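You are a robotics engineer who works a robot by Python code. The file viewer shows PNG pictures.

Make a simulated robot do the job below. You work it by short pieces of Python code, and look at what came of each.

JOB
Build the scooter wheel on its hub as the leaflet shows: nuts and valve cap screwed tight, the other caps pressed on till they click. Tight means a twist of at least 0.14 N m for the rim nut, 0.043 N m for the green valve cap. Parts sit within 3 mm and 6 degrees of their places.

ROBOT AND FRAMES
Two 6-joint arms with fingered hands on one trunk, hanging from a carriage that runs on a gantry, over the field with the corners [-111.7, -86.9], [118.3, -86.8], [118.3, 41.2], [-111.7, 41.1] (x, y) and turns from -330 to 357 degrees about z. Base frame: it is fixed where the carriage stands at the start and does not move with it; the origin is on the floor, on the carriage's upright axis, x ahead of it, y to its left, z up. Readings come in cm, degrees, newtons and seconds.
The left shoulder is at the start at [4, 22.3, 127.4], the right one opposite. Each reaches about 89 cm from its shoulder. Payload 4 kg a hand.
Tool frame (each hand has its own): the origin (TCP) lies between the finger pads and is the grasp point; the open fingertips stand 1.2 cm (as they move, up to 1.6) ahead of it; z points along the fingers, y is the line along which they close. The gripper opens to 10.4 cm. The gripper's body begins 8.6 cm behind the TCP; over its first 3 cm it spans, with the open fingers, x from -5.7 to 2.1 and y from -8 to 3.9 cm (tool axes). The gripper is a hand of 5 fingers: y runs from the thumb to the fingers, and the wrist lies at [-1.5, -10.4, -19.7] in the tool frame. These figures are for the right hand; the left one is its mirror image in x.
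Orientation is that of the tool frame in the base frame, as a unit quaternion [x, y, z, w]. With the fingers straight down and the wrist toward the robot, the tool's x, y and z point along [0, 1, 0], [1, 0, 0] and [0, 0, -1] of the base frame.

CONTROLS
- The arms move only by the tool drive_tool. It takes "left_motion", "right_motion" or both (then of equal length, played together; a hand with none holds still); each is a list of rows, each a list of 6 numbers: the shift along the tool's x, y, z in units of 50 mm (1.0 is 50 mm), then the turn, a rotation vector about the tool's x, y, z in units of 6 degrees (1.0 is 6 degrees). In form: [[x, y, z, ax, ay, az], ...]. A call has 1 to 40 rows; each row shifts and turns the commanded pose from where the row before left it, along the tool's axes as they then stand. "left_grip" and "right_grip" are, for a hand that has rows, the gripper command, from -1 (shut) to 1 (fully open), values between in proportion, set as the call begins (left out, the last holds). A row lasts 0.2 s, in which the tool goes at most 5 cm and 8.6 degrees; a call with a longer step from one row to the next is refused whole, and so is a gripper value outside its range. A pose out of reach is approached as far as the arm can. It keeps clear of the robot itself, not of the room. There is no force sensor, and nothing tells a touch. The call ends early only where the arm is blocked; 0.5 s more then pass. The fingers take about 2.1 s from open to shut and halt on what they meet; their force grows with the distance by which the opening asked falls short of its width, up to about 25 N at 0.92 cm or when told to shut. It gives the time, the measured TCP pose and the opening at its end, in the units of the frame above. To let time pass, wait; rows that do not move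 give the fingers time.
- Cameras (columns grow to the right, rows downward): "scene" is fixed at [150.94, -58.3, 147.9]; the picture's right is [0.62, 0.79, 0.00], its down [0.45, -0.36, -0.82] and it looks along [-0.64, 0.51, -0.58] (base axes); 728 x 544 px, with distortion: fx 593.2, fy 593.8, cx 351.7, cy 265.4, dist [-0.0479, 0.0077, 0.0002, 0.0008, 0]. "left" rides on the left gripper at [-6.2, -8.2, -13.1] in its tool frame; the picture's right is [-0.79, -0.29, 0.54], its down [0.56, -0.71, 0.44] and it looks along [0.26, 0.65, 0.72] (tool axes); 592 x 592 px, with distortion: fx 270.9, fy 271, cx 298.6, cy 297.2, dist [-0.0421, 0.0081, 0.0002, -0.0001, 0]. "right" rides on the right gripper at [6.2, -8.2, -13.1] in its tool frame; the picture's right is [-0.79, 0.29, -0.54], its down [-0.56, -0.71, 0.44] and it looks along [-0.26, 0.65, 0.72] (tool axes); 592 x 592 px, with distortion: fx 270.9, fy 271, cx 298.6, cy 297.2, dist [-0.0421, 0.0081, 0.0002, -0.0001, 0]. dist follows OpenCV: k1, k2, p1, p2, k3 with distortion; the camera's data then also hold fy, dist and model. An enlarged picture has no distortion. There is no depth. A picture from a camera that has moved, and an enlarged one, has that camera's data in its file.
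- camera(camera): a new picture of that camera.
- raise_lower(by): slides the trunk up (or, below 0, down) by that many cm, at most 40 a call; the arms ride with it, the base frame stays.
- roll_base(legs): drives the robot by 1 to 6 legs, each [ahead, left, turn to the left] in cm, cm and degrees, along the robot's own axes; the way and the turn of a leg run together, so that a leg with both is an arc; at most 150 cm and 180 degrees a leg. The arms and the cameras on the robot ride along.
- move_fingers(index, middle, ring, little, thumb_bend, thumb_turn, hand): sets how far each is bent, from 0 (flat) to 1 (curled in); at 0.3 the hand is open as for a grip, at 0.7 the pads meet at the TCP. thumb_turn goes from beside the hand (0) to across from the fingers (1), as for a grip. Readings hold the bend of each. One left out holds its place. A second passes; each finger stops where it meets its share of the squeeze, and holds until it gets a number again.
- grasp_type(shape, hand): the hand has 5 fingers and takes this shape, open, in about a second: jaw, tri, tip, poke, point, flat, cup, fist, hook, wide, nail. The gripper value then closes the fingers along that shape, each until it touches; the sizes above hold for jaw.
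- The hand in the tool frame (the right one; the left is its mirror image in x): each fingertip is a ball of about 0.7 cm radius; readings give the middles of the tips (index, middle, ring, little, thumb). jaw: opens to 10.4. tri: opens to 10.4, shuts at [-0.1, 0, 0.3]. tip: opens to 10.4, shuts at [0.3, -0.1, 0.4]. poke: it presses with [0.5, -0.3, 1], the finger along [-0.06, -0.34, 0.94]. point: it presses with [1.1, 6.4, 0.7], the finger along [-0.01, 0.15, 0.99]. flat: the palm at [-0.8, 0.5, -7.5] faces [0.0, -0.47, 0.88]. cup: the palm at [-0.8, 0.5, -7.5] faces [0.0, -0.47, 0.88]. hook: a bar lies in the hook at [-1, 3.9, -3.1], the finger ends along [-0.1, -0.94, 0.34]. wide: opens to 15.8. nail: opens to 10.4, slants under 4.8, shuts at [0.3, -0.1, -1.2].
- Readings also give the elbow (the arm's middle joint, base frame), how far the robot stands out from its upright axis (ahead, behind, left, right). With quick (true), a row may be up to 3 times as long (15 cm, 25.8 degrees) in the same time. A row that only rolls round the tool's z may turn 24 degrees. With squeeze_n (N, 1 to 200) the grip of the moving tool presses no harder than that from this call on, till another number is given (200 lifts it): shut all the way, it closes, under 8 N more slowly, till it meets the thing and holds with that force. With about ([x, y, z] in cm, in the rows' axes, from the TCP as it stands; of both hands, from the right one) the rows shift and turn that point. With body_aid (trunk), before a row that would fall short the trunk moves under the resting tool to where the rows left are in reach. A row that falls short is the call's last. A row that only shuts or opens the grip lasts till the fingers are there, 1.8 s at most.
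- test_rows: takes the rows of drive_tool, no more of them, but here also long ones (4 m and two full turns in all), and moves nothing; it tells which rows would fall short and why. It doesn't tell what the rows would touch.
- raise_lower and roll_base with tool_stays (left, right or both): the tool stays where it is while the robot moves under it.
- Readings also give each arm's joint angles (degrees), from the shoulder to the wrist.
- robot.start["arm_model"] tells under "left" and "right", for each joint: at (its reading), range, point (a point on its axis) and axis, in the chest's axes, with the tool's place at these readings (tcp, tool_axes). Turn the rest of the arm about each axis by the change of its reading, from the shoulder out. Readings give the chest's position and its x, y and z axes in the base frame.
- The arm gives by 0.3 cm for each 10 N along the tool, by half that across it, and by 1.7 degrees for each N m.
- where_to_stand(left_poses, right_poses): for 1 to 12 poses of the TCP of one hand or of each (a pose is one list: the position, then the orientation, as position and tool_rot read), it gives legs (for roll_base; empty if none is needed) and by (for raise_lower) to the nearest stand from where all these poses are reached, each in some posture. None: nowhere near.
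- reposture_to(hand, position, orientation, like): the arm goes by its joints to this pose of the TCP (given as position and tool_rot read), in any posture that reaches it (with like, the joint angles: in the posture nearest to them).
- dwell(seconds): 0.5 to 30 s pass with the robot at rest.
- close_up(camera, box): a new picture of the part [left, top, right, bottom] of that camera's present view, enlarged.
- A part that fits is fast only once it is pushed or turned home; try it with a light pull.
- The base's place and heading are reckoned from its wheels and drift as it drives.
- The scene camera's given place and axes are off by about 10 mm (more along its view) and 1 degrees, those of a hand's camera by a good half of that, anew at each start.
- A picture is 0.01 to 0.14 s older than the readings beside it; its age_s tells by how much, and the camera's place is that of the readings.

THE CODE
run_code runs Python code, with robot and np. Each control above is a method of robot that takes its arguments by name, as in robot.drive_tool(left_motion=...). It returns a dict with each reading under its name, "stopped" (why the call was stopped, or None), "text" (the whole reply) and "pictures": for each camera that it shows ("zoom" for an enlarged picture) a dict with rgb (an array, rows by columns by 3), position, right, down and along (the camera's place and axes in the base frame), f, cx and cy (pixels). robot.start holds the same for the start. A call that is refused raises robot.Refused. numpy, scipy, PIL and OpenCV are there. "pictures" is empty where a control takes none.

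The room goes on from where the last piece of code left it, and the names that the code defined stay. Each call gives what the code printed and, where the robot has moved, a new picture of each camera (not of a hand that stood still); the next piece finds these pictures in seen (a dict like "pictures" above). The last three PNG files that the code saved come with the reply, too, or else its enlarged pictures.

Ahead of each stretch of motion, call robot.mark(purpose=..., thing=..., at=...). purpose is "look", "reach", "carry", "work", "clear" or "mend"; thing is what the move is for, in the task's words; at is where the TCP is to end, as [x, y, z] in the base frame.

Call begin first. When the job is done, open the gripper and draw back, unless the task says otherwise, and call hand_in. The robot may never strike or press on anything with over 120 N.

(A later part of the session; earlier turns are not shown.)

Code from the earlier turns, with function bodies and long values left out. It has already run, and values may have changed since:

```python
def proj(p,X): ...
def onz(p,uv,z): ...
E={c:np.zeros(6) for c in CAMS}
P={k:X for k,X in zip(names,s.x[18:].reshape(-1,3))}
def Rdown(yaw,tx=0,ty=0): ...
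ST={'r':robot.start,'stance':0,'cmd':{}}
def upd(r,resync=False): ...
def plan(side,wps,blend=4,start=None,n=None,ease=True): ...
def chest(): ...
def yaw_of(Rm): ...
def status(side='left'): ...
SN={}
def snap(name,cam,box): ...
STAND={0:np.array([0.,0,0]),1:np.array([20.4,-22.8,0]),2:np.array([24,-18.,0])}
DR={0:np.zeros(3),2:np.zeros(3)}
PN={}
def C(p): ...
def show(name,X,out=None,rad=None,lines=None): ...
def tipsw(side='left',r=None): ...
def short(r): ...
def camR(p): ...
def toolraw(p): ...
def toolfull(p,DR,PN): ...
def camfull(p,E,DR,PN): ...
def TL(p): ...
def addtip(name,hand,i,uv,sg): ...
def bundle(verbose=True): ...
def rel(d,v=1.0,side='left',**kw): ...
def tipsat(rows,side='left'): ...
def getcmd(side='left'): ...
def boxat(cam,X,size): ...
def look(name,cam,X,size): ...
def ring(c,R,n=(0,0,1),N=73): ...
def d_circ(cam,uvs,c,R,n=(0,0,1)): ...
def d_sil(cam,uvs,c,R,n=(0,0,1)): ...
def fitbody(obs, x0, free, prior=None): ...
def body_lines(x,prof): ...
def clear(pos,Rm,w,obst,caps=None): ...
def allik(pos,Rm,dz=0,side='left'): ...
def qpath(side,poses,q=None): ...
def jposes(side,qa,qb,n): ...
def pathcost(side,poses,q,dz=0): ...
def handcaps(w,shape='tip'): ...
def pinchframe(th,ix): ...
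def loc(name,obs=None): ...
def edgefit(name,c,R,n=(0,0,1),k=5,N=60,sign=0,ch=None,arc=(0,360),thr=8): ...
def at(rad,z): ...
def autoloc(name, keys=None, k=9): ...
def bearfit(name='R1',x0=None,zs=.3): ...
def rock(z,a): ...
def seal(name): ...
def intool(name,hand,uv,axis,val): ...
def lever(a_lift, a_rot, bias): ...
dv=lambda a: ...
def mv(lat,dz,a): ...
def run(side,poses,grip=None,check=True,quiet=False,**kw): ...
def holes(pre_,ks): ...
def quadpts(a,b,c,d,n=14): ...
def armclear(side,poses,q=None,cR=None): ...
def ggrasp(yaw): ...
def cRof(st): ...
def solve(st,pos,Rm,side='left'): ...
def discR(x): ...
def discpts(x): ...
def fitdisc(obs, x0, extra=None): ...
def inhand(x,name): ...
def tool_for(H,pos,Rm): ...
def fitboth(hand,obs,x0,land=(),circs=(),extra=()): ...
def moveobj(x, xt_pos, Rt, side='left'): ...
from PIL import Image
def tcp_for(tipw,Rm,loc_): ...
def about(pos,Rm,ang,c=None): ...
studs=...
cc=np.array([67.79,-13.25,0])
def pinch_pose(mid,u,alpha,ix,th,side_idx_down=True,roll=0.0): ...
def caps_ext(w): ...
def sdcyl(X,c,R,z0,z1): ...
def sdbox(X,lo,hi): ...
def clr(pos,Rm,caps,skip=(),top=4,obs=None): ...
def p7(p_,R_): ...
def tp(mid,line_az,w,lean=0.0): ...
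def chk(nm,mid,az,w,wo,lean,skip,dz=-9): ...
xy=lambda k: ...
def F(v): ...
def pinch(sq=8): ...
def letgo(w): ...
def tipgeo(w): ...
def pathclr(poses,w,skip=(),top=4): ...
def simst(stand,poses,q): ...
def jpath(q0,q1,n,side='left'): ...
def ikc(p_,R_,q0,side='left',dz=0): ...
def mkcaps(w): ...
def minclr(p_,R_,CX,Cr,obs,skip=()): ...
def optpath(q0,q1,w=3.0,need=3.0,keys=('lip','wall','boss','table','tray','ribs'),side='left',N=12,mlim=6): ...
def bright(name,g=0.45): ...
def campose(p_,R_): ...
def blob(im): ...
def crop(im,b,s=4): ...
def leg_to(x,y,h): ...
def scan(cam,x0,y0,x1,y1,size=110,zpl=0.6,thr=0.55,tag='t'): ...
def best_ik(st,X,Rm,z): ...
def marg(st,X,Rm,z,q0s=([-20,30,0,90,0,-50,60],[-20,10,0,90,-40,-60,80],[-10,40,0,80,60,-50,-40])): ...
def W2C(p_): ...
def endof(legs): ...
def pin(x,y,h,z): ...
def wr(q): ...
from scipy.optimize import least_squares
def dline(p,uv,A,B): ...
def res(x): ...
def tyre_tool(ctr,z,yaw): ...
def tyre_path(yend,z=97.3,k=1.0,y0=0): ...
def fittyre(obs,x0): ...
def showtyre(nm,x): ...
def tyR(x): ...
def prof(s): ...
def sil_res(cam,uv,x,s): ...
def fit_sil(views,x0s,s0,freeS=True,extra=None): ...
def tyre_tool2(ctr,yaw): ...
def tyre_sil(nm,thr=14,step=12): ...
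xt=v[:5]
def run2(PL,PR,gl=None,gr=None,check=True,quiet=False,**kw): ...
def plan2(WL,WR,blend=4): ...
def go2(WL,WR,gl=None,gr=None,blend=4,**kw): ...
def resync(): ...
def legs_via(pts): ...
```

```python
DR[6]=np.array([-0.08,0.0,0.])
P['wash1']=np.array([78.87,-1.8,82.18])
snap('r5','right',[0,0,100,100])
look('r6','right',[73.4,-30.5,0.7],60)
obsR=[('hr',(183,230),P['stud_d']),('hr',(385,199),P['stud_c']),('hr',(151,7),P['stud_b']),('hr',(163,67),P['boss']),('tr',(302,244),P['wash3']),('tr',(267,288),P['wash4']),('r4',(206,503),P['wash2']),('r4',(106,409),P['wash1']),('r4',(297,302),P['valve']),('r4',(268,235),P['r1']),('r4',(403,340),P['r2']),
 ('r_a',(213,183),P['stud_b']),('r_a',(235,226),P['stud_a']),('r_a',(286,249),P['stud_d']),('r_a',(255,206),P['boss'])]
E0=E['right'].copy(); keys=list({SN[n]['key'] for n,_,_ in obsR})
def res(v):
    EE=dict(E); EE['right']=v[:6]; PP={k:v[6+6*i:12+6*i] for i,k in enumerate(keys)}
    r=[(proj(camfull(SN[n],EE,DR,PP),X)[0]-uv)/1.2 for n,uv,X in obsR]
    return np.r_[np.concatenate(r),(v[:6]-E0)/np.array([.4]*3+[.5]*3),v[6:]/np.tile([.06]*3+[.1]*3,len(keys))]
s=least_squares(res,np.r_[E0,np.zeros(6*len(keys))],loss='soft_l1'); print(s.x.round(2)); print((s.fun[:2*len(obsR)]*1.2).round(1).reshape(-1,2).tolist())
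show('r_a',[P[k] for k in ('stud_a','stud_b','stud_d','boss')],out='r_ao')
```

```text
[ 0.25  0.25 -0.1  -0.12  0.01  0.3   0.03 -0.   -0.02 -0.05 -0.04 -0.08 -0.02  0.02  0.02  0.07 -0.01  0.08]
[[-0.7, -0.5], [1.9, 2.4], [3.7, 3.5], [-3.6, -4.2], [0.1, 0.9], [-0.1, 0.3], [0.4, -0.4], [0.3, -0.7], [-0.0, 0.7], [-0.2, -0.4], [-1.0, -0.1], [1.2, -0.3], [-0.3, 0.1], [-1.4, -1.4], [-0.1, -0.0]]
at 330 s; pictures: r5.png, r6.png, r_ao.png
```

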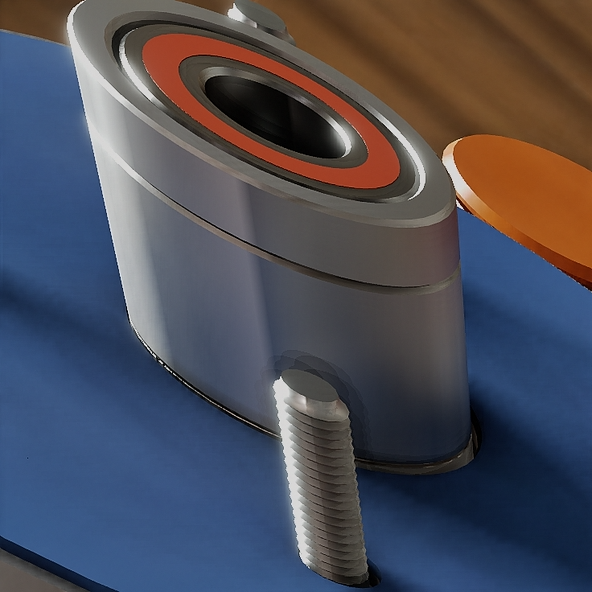

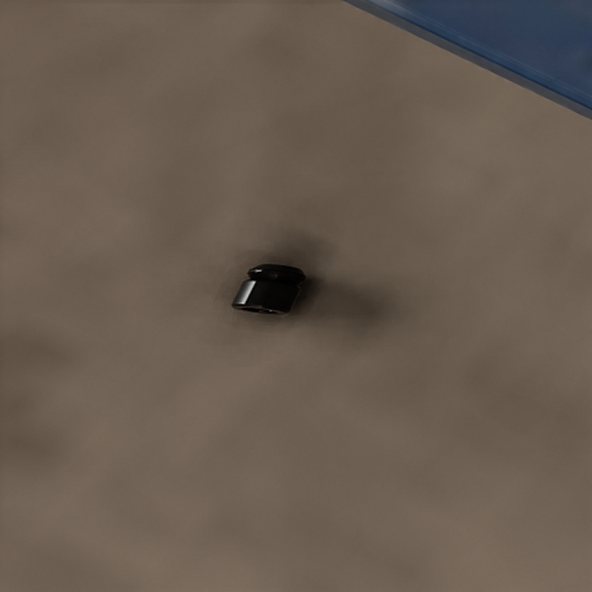

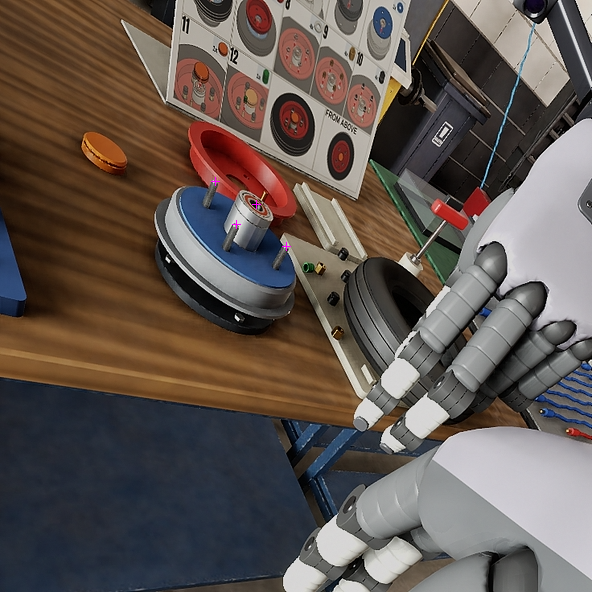

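```python
E['right']=s.x[:6].copy()
for i,k in enumerate(keys): PN[k]=s.x[6+6*i:12+6*i]
Rt=tyR(xt); ctr=xt[:3].copy()
def hands_for(ctr,Rt,R_=10.6,h=1.35):
    return (W2C(ctr+Rt@[0,R_,h]),Rt@Rdown(-90)),(W2C(ctr+Rt@[0,-R_,h]),Rt@Rdown(90))
gL,gR=hands_for(ctr,Rt); aL,aR=hands_for(ctr,Rt,h=4.6)
print(gL[0],gR[0])
robot.mark(purpose='reach',thing='tyre',at=F(gL[0]))
r=go2([(aL[0],aL[1],1.6,3),(gL[0],gL[1],1.0)],[(aR[0],aR[1],1.6,3),(gR[0],gR[1],1.0)],blend=1.5)
snap('tl','left',[180,200,460,480]); snap('tr','right',[140,200,420,480])
```

```text
[97.99 -8.02 87.94] [ 97.98 -29.22  87.64]
left t 332.3 pos [98.07 -8.03 88.02] yaw -90.2 dev [ 0.08 -0.01  0.08] rot dev [-0.03 -0.16 -0.11] w 7.78 q [ 32.  -7.   0.  47.  30. -84. -89.] chest z 147.27
right t 332.3 pos [ 98.01 -29.15  87.63] yaw 90.2 dev [ 0.03  0.07 -0.01] rot dev [ 0.11 -0.17  0.22] w 7.69 q [ 31.  -5.   0.  48.  34. -84. -90.] chest z 147.27
at 332 s; pictures: scene, right, left, tl.png, tr.png
```

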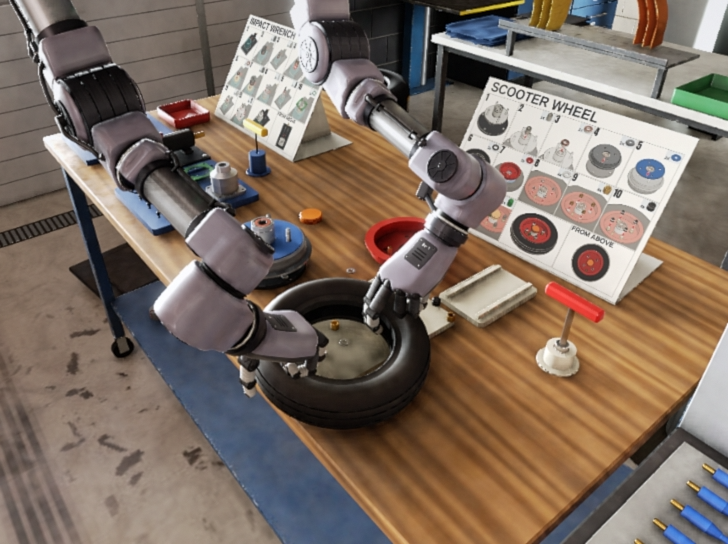

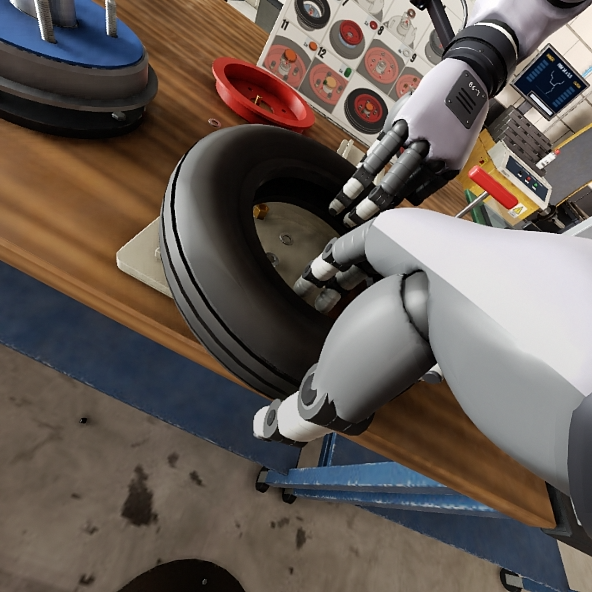

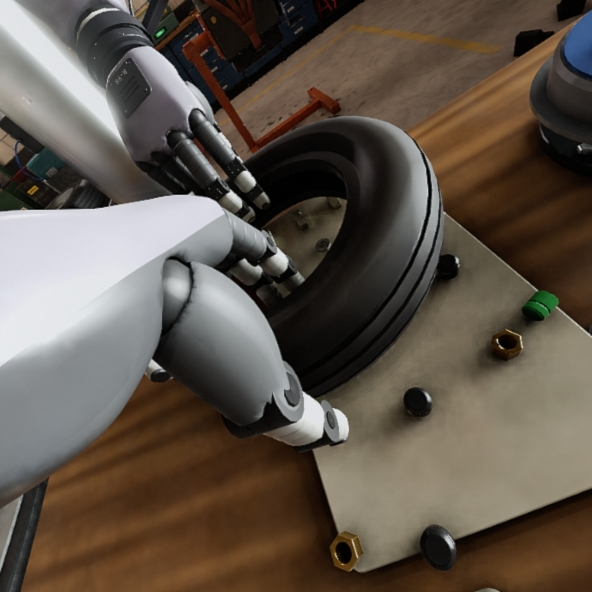

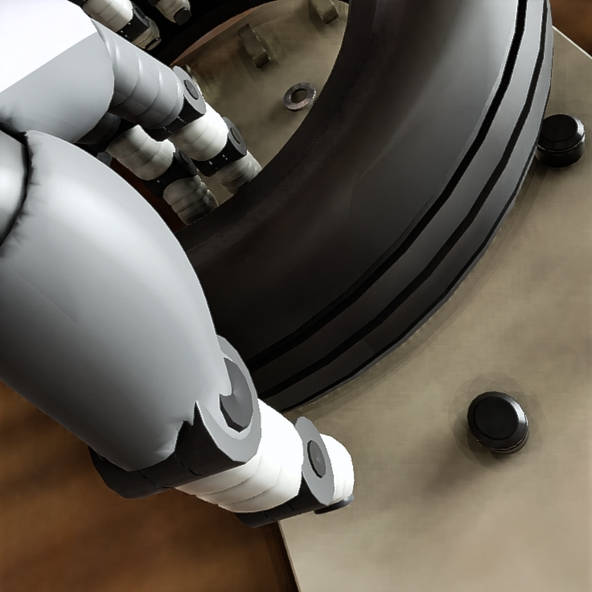

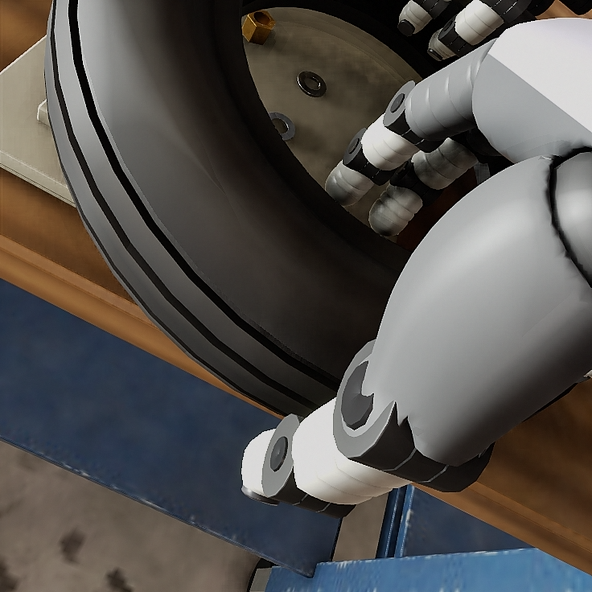

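```python
r=upd(robot.drive_tool(left_motion=[[0]*6],right_motion=[[0]*6],left_grip=-1,right_grip=-1,squeeze_n=200))
for s_ in ('left','right'):
    status(s_); print(r[s_+'_fingertips'],r[s_+'_bend'])
    print([ (Rt.T@(t+np.r_[DR[6][:2],0]-ctr)).round(2) for t in np.array(tipsw(s_))[[0,1,4]]])
snap('tl','left',[200,100,480,420]); snap('tr','right',[130,100,420,420]); showtyre('tl',xt); showtyre('tr',xt)
```

```text
left t 334.2 pos [98.04 -8.01 87.98] yaw -90.2 dev [0.05 0.01 0.04] rot dev [ 0.09 -0.16 -0.12] w 4.98 q [ 32.  -7.   0.  47.  30. -84. -89.] chest z 147.27
[[-0.86, 3.49, 0.41], [1.02, 3.56, 0.49], [2.55, -0.69, -5.57], [4.21, -0.88, -6.27], [0.03, -2.84, 0.32]] [0.49, 0.48, 0.96, 0.97, 0.53, 1.0]
[array([-0.82,  7.13,  0.97]), array([1.06, 7.05, 0.9 ]), array([ 0.08, 13.45,  1.08])]
right t 334.2 pos [ 97.91 -29.16  87.5 ] yaw 90.1 dev [-0.07  0.06 -0.14] rot dev [-0.01 -0.05  0.12] w 4.49 q [ 31.  -5.   0.  48.  34. -84. -90.] chest z 147.27
[[0.74, 3.19, 0.39], [-1.03, 3.19, 0.32], [-2.58, -0.71, -6.02], [-4.14, -1.03, -6.52], [-0.02, -3.02, 0.23]] [0.51, 0.51, 0.98, 0.99, 0.56, 1.0]
[array([-0.8 , -7.35,  0.81]), array([ 0.97, -7.35,  0.88]), array([ -0.03, -13.56,   0.97])]
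at 334 s; pictures: scene, right, left, tr.png, tlo.png, tro.png
```

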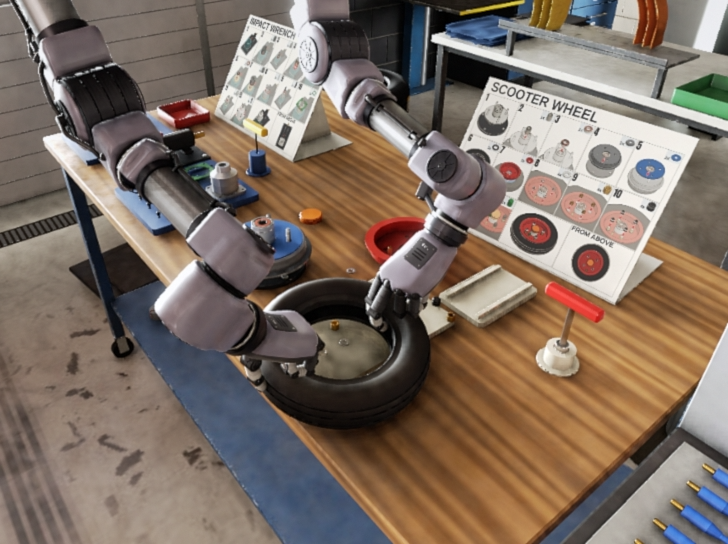

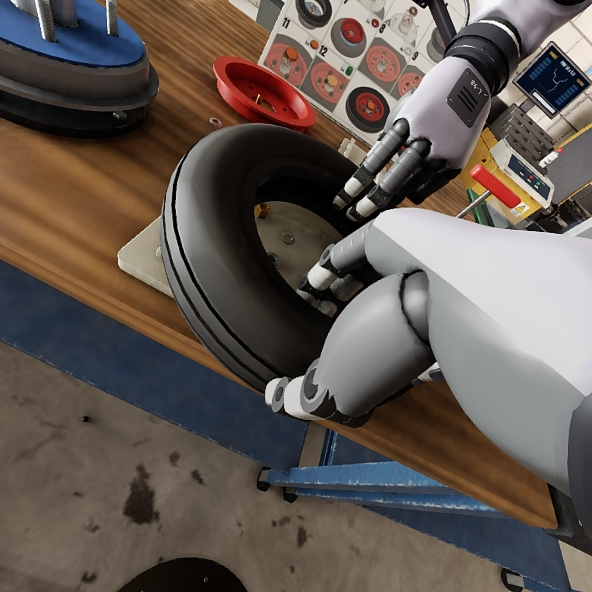

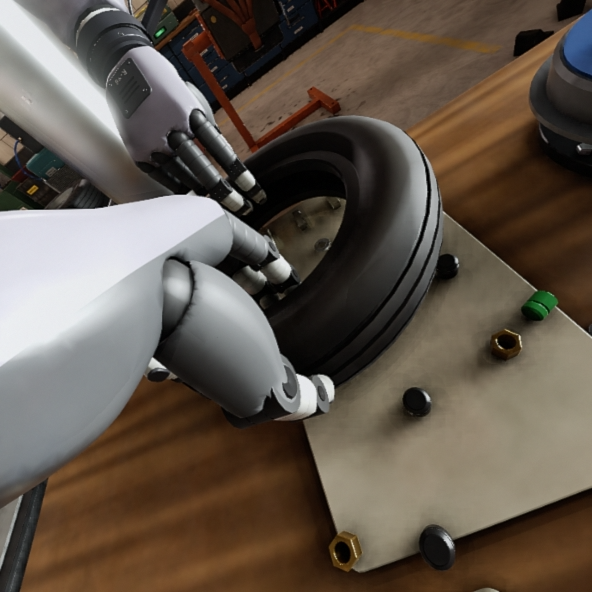

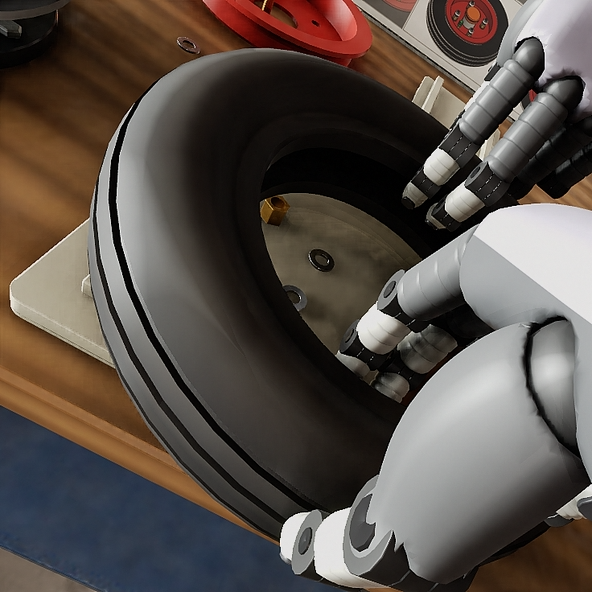

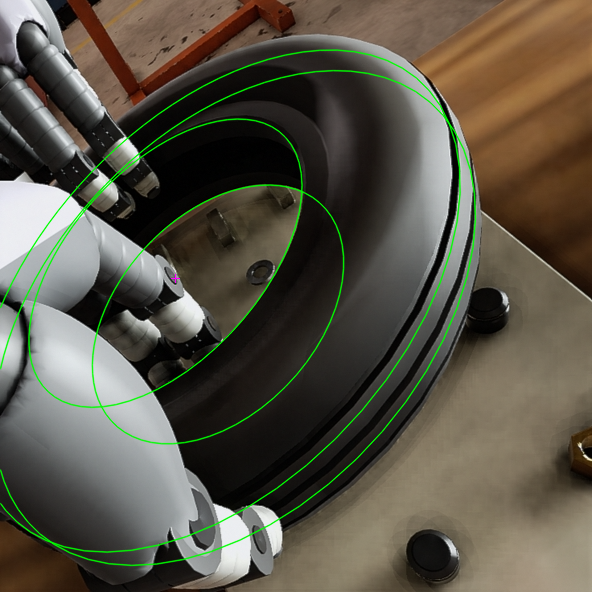

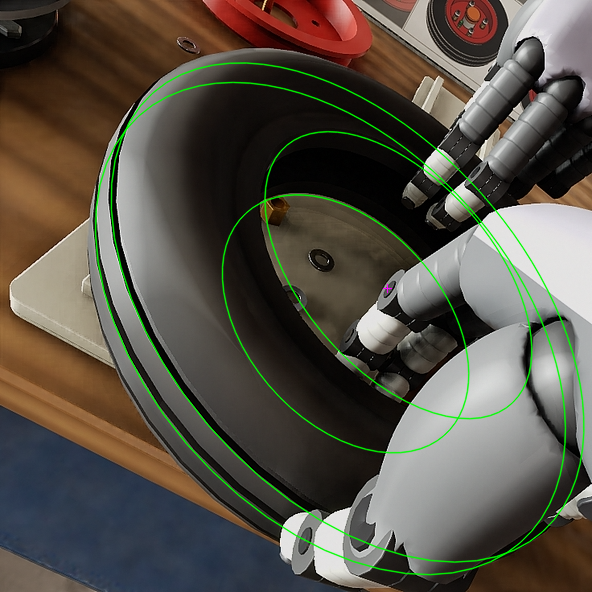

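```python
robot.mark(purpose='carry',thing='tyre',at=[67.8,-2.65,89.4])
def both_rigid(wps,c0_,R0_,n=None,blend=2):
    """wps: list of (centre,R,speed) of a held body whose present commanded pose is (c0_,R0_), in command coords"""
    Pb=plan('left',wps,blend,start=(c0_,R0_),n=n); out=[]
    for s_ in ('left','right'):
        p_,R_=ST['cmd'][s_]; lp=R0_.T@(p_-c0_); lR=R0_.T@R_
        out.append([(c_+Rb@lp,Rb@lR) for c_,Rb in Pb])
    return out
cb=W2C(ctr); Rb=Rt.copy()
PL,PR=both_rigid([(cb+[0,0,3.0],np.eye(3),0.7,1.5)],cb,Rb)
r=run2(PL,PR); cb=cb+[0,0,3.0]; Rb=np.eye(3)
for s_ in ('left','right'): print(np.array(r[s_+'_fingertips'])[[0,1,4]].tolist())
x1=np.r_[ctr+[0,0,3.0],0,0]
snap('tl','left',[200,100,480,420]); snap('tr','right',[130,100,420,420]); showtyre('tl',x1); showtyre('tr',x1); look('ts','scene',x1[:3],220); showtyre('ts',x1)
import os
for n_ in ('tlo','tro','tso'): Image.open(n_+'.png').save(n_+'2.png')
```

```text
left t 335.9 pos [97.84 -7.86 90.54] yaw -89.9 dev [-0.    0.14 -0.26] rot dev [0.34 0.11 0.11] w 4.41 q [ 24.  -8.   0.  65.  29. -88. -88.] chest z 147.27
right t 335.9 pos [ 97.76 -29.25  90.93] yaw 90.1 dev [-0.08 -0.05  0.13] rot dev [-0.46  0.11  0.11] w 4.35 q [ 23.  -7.   0.  67.  30. -89. -87.] chest z 147.27
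[[-0.86, 3.49, 0.41], [0.98, 3.37, 0.42], [0.04, -2.71, 0.14]]
[[0.74, 3.19, 0.39], [-1.03, 3.19, 0.32], [-0.02, -3.02, 0.23]]
at 336 s; pictures: scene, right, left, tlo2.png, tro2.png, tso2.png
```

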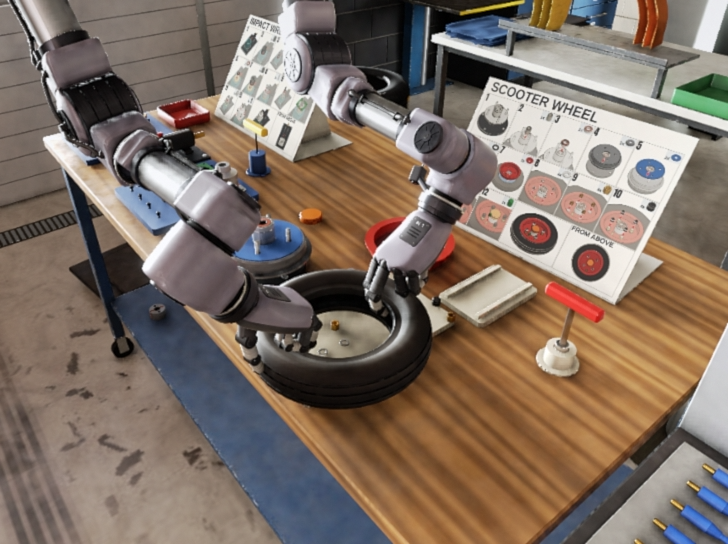

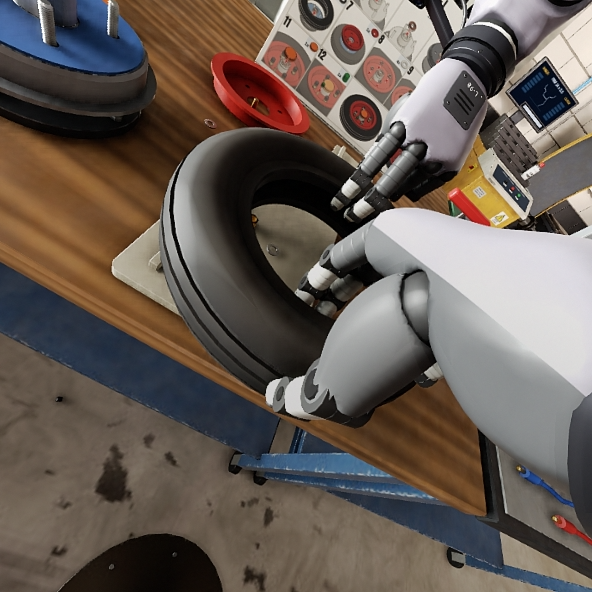

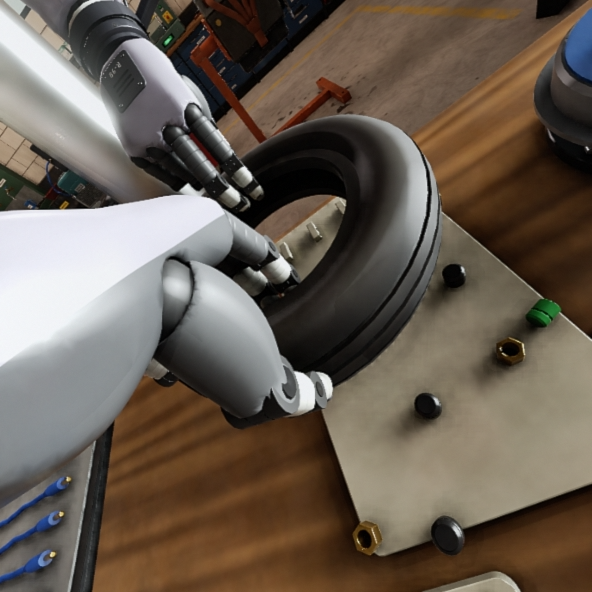

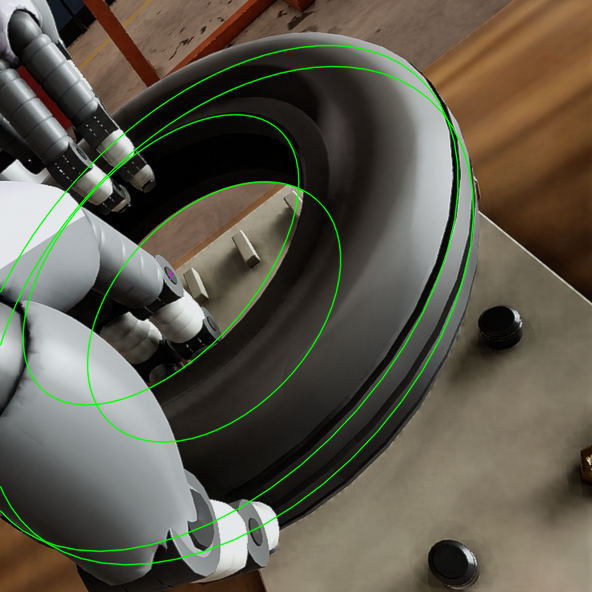

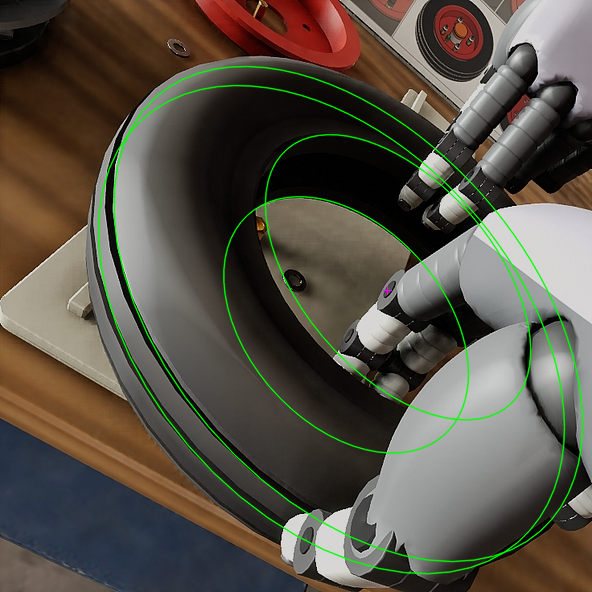

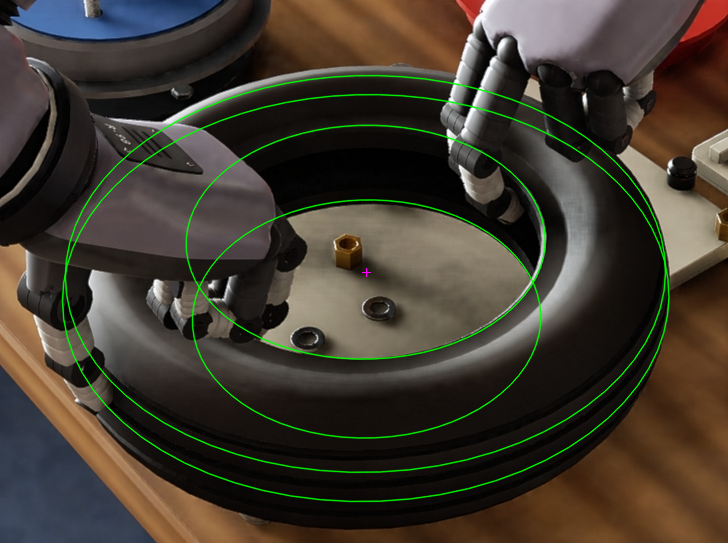

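```python
PL,PR=both_rigid([(cb+[0,0,6.7],np.eye(3),1.6)],cb,Rb)
r=run2(PL,PR); cb=cb+[0,0,6.7]
snap('tl0','left',[200,100,480,420]); snap('tr0','right',[130,100,420,420])
ok=abs(r['left_grip_width']-4.4)<0.8 and abs(r['right_grip_width']-4.4)<0.8
c,Rc=chest(); h0=np.degrees(np.arctan2(Rc[1,0],Rc[0,0])); cb_loc=Rc.T@(cb-c); Rb_loc=Rc.T@Rb
if ok:
    d=np.r_[cc[:2]-ctr[:2],0]
    r=upd(robot.roll_base(legs=legs_via([(c[0]+d[0],c[1]+d[1],h0)]))); resync()
    ST['stance']=7; STAND[7]=np.r_[r['chest position'][:2],0]; DR[7]=np.array([0.,0,0])
    status('left'); status('right')
    cb=(ST['cmd']['left'][0]+ST['cmd']['right'][0])/2-[0,0,1.35]; print(cb)
```

```text
left t 337.7 pos [97.93 -7.97 97.54] yaw -89.8 dev [0.09 0.03 0.04] rot dev [ 0.57 -0.    0.23] w 4.4 q [ 23. -10.   0.  79.  28. -99. -81.] chest z 147.15
right t 337.7 pos [ 97.94 -29.19  97.49] yaw 90.2 dev [ 0.1   0.01 -0.01] rot dev [-0.46 -0.    0.23] w 4.29 q [  22.   -8.    0.   81.   30. -100.  -81.] chest z 147.15
left t 340.2 pos [67.54 -2.68 97.45] yaw -90.1 dev [-0.05  0.1  -0.06] rot dev [0.   0.17 0.06] w 4.36 q [ 23.  -9.   0.  79.  29. -99. -81.] chest z 147.13
right t 340.2 pos [ 67.52 -24.    97.69] yaw 89.8 dev [ 0.02 -0.05  0.11] rot dev [ 0.01 -0.1  -0.17] w 4.29 q [  23.   -8.    0.   80.   30. -100.  -81.] chest z 147.13
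[ 67.55 -13.36  96.19]
at 340 s; pictures: scene, right, left, tl0.png, tr0.png
```

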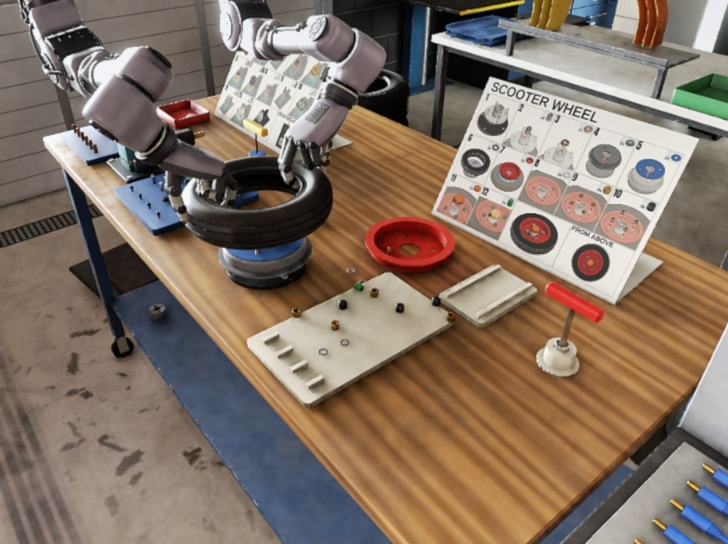

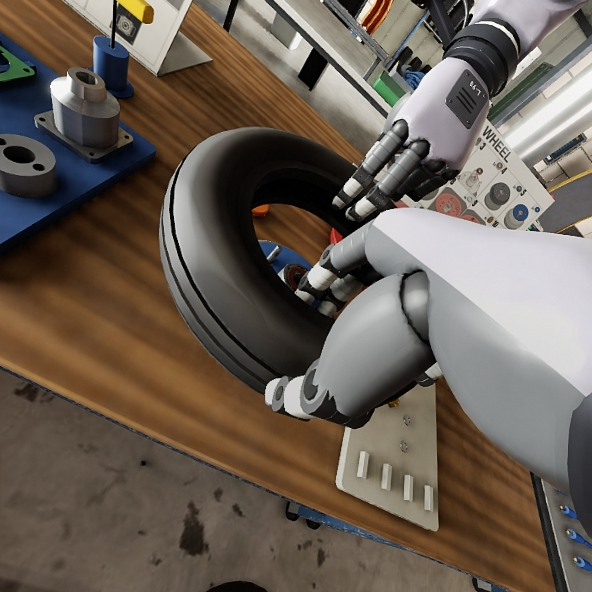

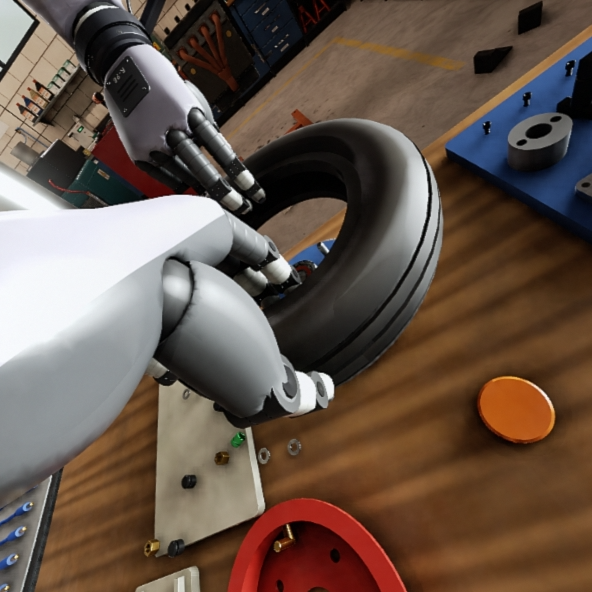

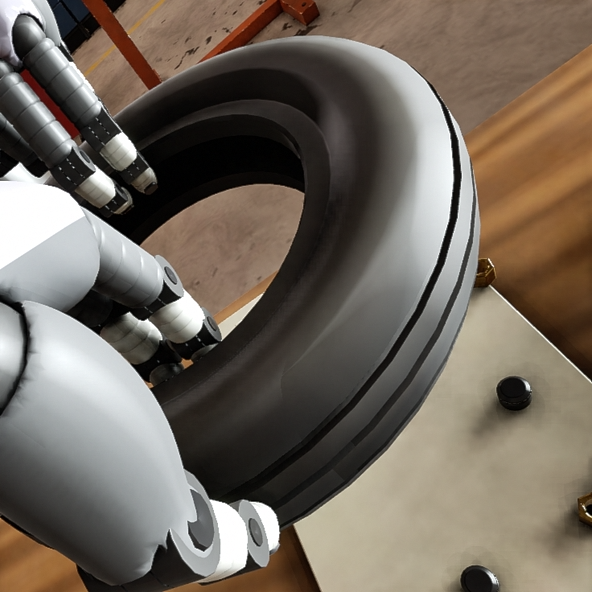

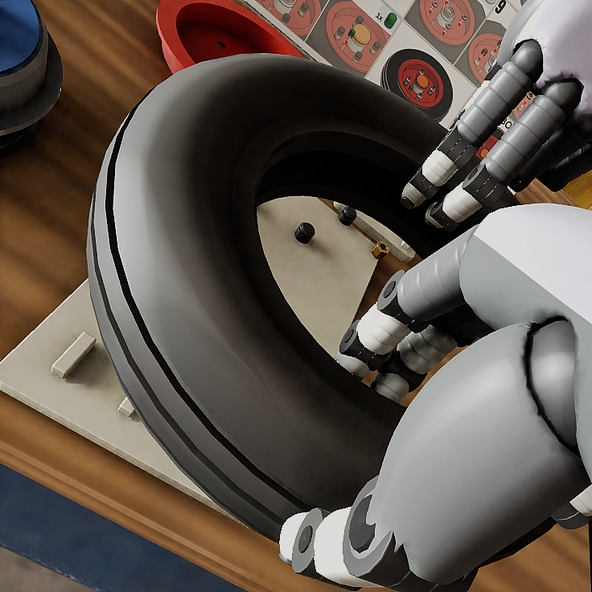

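```python
robot.mark(purpose='carry',thing='tyre',at=[67.8,-2.65,89.4])
yb=(yaw_of(ST['cmd']['left'][1])+90+yaw_of(ST['cmd']['right'][1])-90)/2; print(yb); Rb=np.eye(3)
tgt=W2C(np.r_[cc[:2]+[0.1,0],91.3])
PL,PR=both_rigid([(tgt,np.eye(3),1.3)],cb,Rb)
r=run2(PL,PR); cb=tgt
x1=np.r_[cb,0,0]
snap('tl','left',[220,120,400,320]); snap('tr','right',[200,140,380,340]); look('ts','scene',x1[:3]-[0,0,2],190)
```

```text
-0.11450641136178774
left t 342.3 pos [67.98 -2.7  92.7 ] yaw -90.1 dev [ 0.04 -0.04  0.08] rot dev [0.11 0.17 0.06] w 4.35 q [ 25.  -8.   0.  68.  29. -91. -86.] chest z 147.13
right t 342.3 pos [ 67.96 -23.89  92.82] yaw 89.8 dev [ 0.12 -0.05  0.14] rot dev [ 0.01 -0.1  -0.17] w 4.29 q [ 24.  -7.   0.  70.  30. -92. -86.] chest z 147.13
at 342 s; pictures: scene, right, left, tl.png, tr.png, ts.png
```

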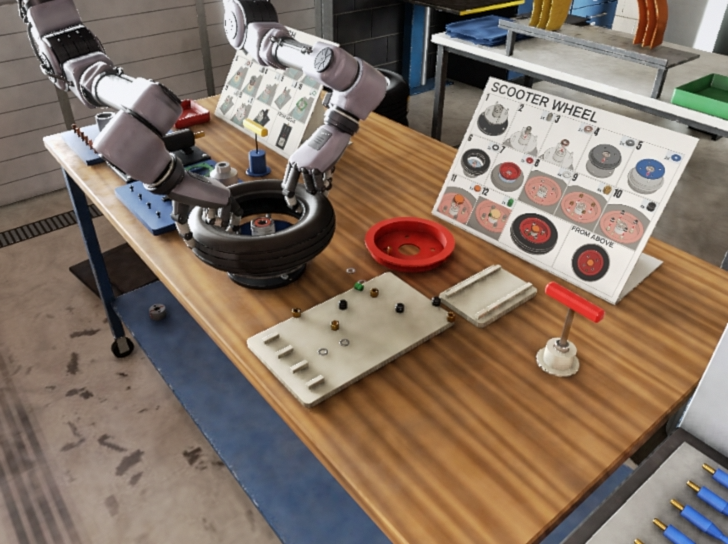

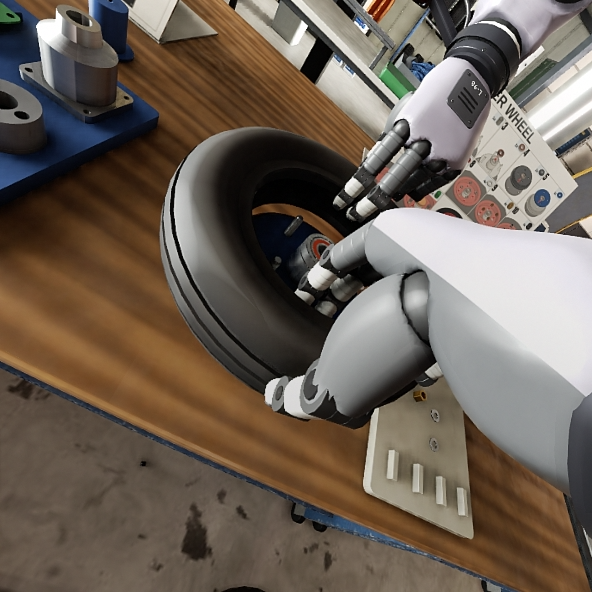

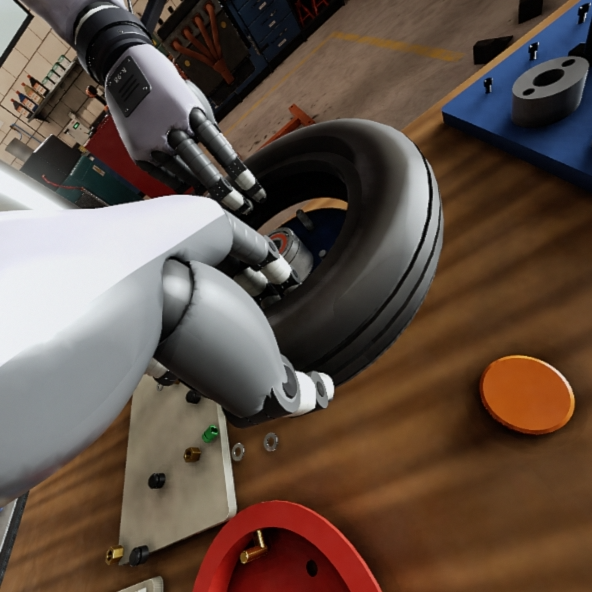

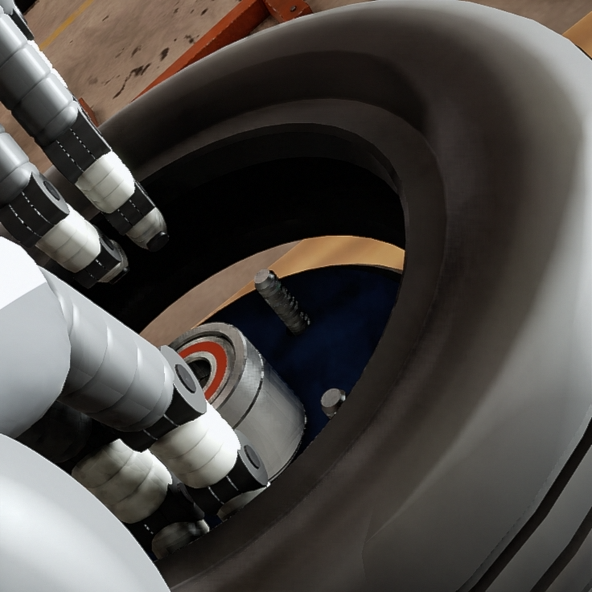

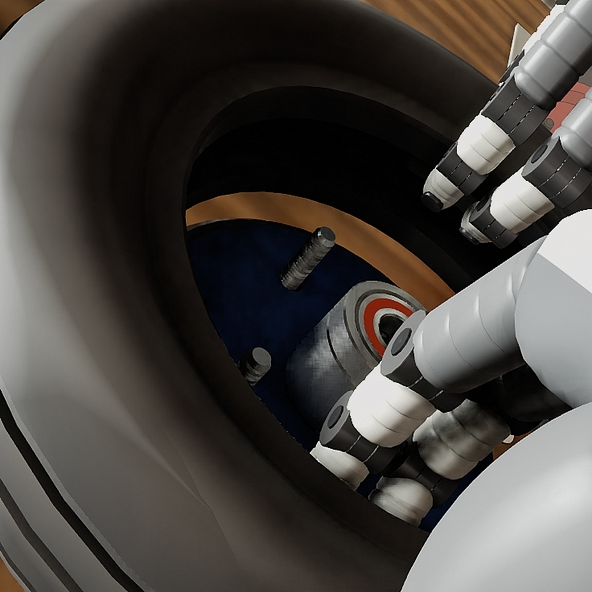

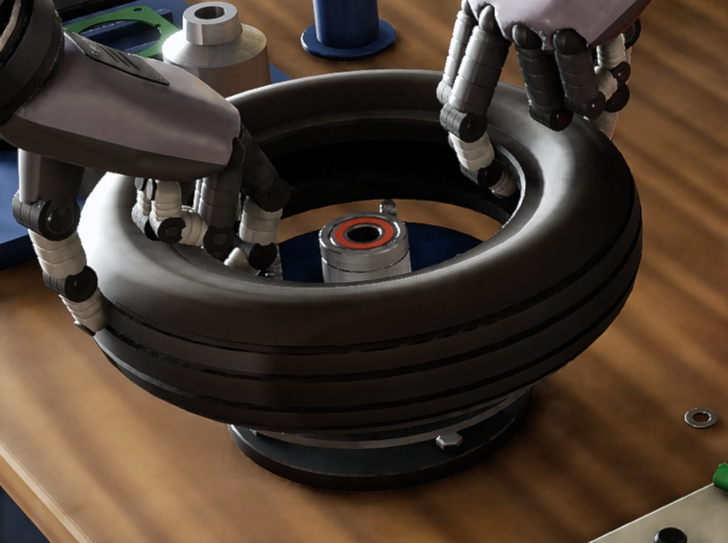

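```python
from scipy import ndimage as ndi
def refine(nm,uvs,L=7):
    im=np.sqrt(SN[nm]['rgb'].astype(float)); U=np.array(uvs,float); T=np.gradient(U,axis=0); T/=np.linalg.norm(T,axis=1)[:,None]; N=np.c_[-T[:,1],T[:,0]]; out=[]
    ts=np.arange(-L,L+.01,0.25)
    for u,t,n in zip(U,T,N):
        pr=np.mean([[ndi.map_coordinates(im[...,k],((u+t*o)[None]+ts[:,None]*n)[:,::-1].T,order=1) for k in range(3)] for o in (-3,-1.5,0,1.5,3)],0)
        g=np.linalg.norm(ndi.gaussian_filter1d(pr,4,axis=1,order=1),axis=0); out.append(u+n*ts[g.argmax()])
    return np.array(out)
ob=[('D','tl',[(150,324),(170,305),(200,283),(240,261),(280,245),(320,237),(360,236),(395,245)]),('A','tl',[(405,258),(398,295),(380,340),(355,385),(325,428),(290,468)]),
    ('D','tr',[(192,207),(220,196),(260,192),(300,198),(350,216),(400,250),(430,273)]),('A','tr',[(186,218),(200,285),(225,340),(260,392),(300,442)]),
    ('D','ts',[(292,215),(330,205),(365,200),(430,201),(470,209),(495,219)]),('A','ts',[(330,284),(360,284),(400,278),(460,255),(490,238)])]
ob=[(k,n,refine(n,u)) for k,n,u in ob]
lm=[('tl',(264,277),P['stud_a']),('tl',(331,398),P['stud_b']),('tr',(324,234),P['stud_b']),('tr',(260,358),P['stud_a'])]
for n,uv,X in lm+[('ts',(364,232),P['boss']),('ts',(701,417),P['wash1'])]: print(n,(onz(C(SN[n]),uv,X[2])-X).round(2))
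def fit_dr(lm,st):
    keys=list({SN[n]['key'] for n,_,_ in lm})
    def res(v):
        D=dict(DR); D[st]=v[:3]; PP={k:v[3+6*i:9+6*i] for i,k in enumerate(keys)}
        r=[(proj(camfull(SN[n],E,D,PP),X)[0]-uv)/1.2 for n,uv,X in lm]
        return np.r_[np.concatenate(r),v[:3]/[.3,.3,.15],v[3:]/np.tile([.07]*3+[.12]*3,len(keys))]
    s=least_squares(res,np.zeros(3+6*len(keys)),loss='soft_l1'); DR[st]=s.x[:3].copy()
    for i,k in enumerate(keys): PN[k]=s.x[3+6*i:9+6*i]
    print('DR',s.x[:3].round(2),'PN',{k[0]:PN[k].round(2).tolist() for k in keys},'res',(s.fun[:2*len(lm)]*1.2).round(1).tolist())
fit_dr(lm,7)
x2=fittyre(ob,x1); print(x2[:2]-cc[:2])
for n in ('tl','tr','ts'): showtyre(n,x2)
```

```text
tl [-0.07  0.02  0.  ]
tl [-0.02 -0.03  0.  ]
tr [-0.01 -0.    0.  ]
tr [ 0.06 -0.01  0.  ]
ts [0.04 0.03 0.  ]
ts [ 0.03 -0.05  0.  ]
DR [-0.    0.04 -0.02] PN {'right': [-0.03, -0.0, -0.01, -0.01, 0.0, -0.02], 'left': [0.03, 0.0, 0.01, -0.01, -0.0, 0.04]} res [-1.1, 0.1, 0.5, -0.0, 0.8, 0.7, -1.1, -0.7]
tyre [ 67.78 -13.34  91.36   0.7   -1.54] [ 3.  3.  2.  2.  1.  1.  0. -1. -0.  0.  1.  1.  1.  0. -2. -1.  1.  2.  2.  3.  4. -1.  2.  0.  2.  1. -0. -0. -0.  0.  1.  1.  4.  4.  4. -2.  4.]
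[-0.01 -0.09]
at 342 s; pictures: tlo.png, tro.png, tso.png
```

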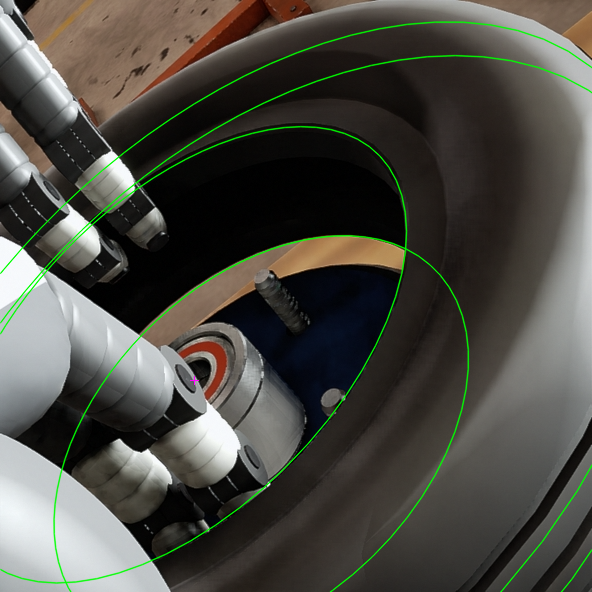

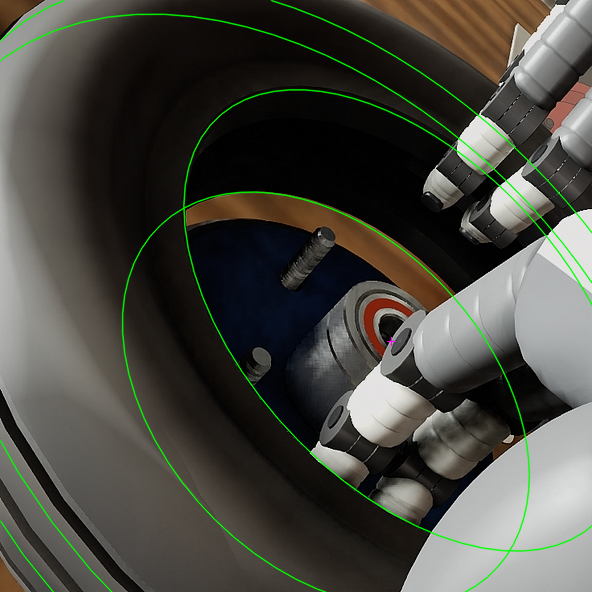

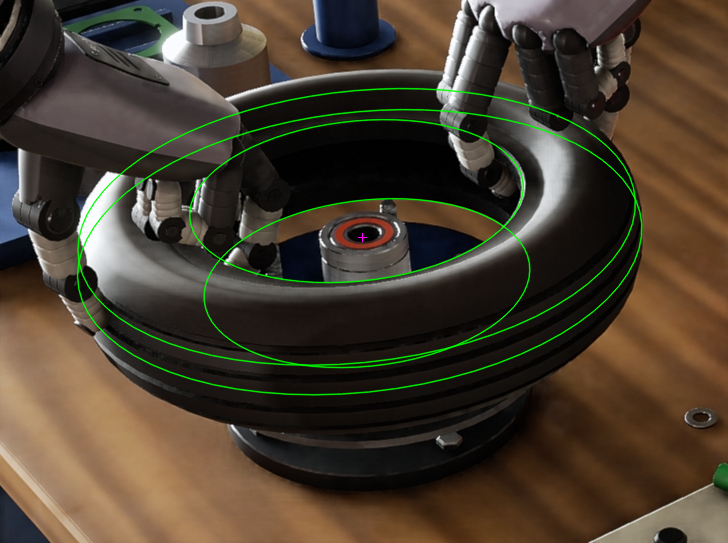

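```python
cb=x2[:3]-np.r_[DR[7][:2],0]; Rb=tyR(x2)
t1=W2C(np.r_[cc[:2],90.5]); t2=W2C(np.r_[cc[:2],89.0])
PL,PR=both_rigid([(t1,np.eye(3),0.5,1.0),(t2,np.eye(3),0.4)],cb,Rb,blend=0.3)
r=run2(PL,PR); cb=t2; Rb=np.eye(3)
for s_ in ('left','right'): print(np.array(r[s_+'_fingertips'])[[0,1,4]].tolist())
x1=np.r_[cc[:2],89.0,0,0]
snap('tl','left',[220,120,400,320]); snap('tr','right',[200,140,380,340]); look('ts','scene',x1[:3],190)
for n in ('tl','tr','ts'): showtyre(n,x1)
```

```text
left t 344.1 pos [67.86 -2.59 90.21] yaw -90.3 dev [-0.12 -0.04  0.09] rot dev [ 0.01 -0.1  -0.17] w 4.33 q [ 27.  -7.   0.  60.  31. -87. -88.] chest z 147.13
right t 344.1 pos [ 67.81 -23.71  90.58] yaw 90.0 dev [-0.08  0.01  0.13] rot dev [-0.2  -0.15  0.06] w 4.28 q [ 26.  -7.   0.  63.  30. -88. -87.] chest z 147.13
[[-0.86, 3.49, 0.41], [0.99, 3.21, 0.38], [-0.02, -2.69, 0.28]]
[[0.82, 3.07, 0.39], [-0.99, 3.04, 0.42], [-0.02, -3.02, 0.23]]
at 344 s; pictures: scene, right, left, tlo.png, tro.png, tso.png
```

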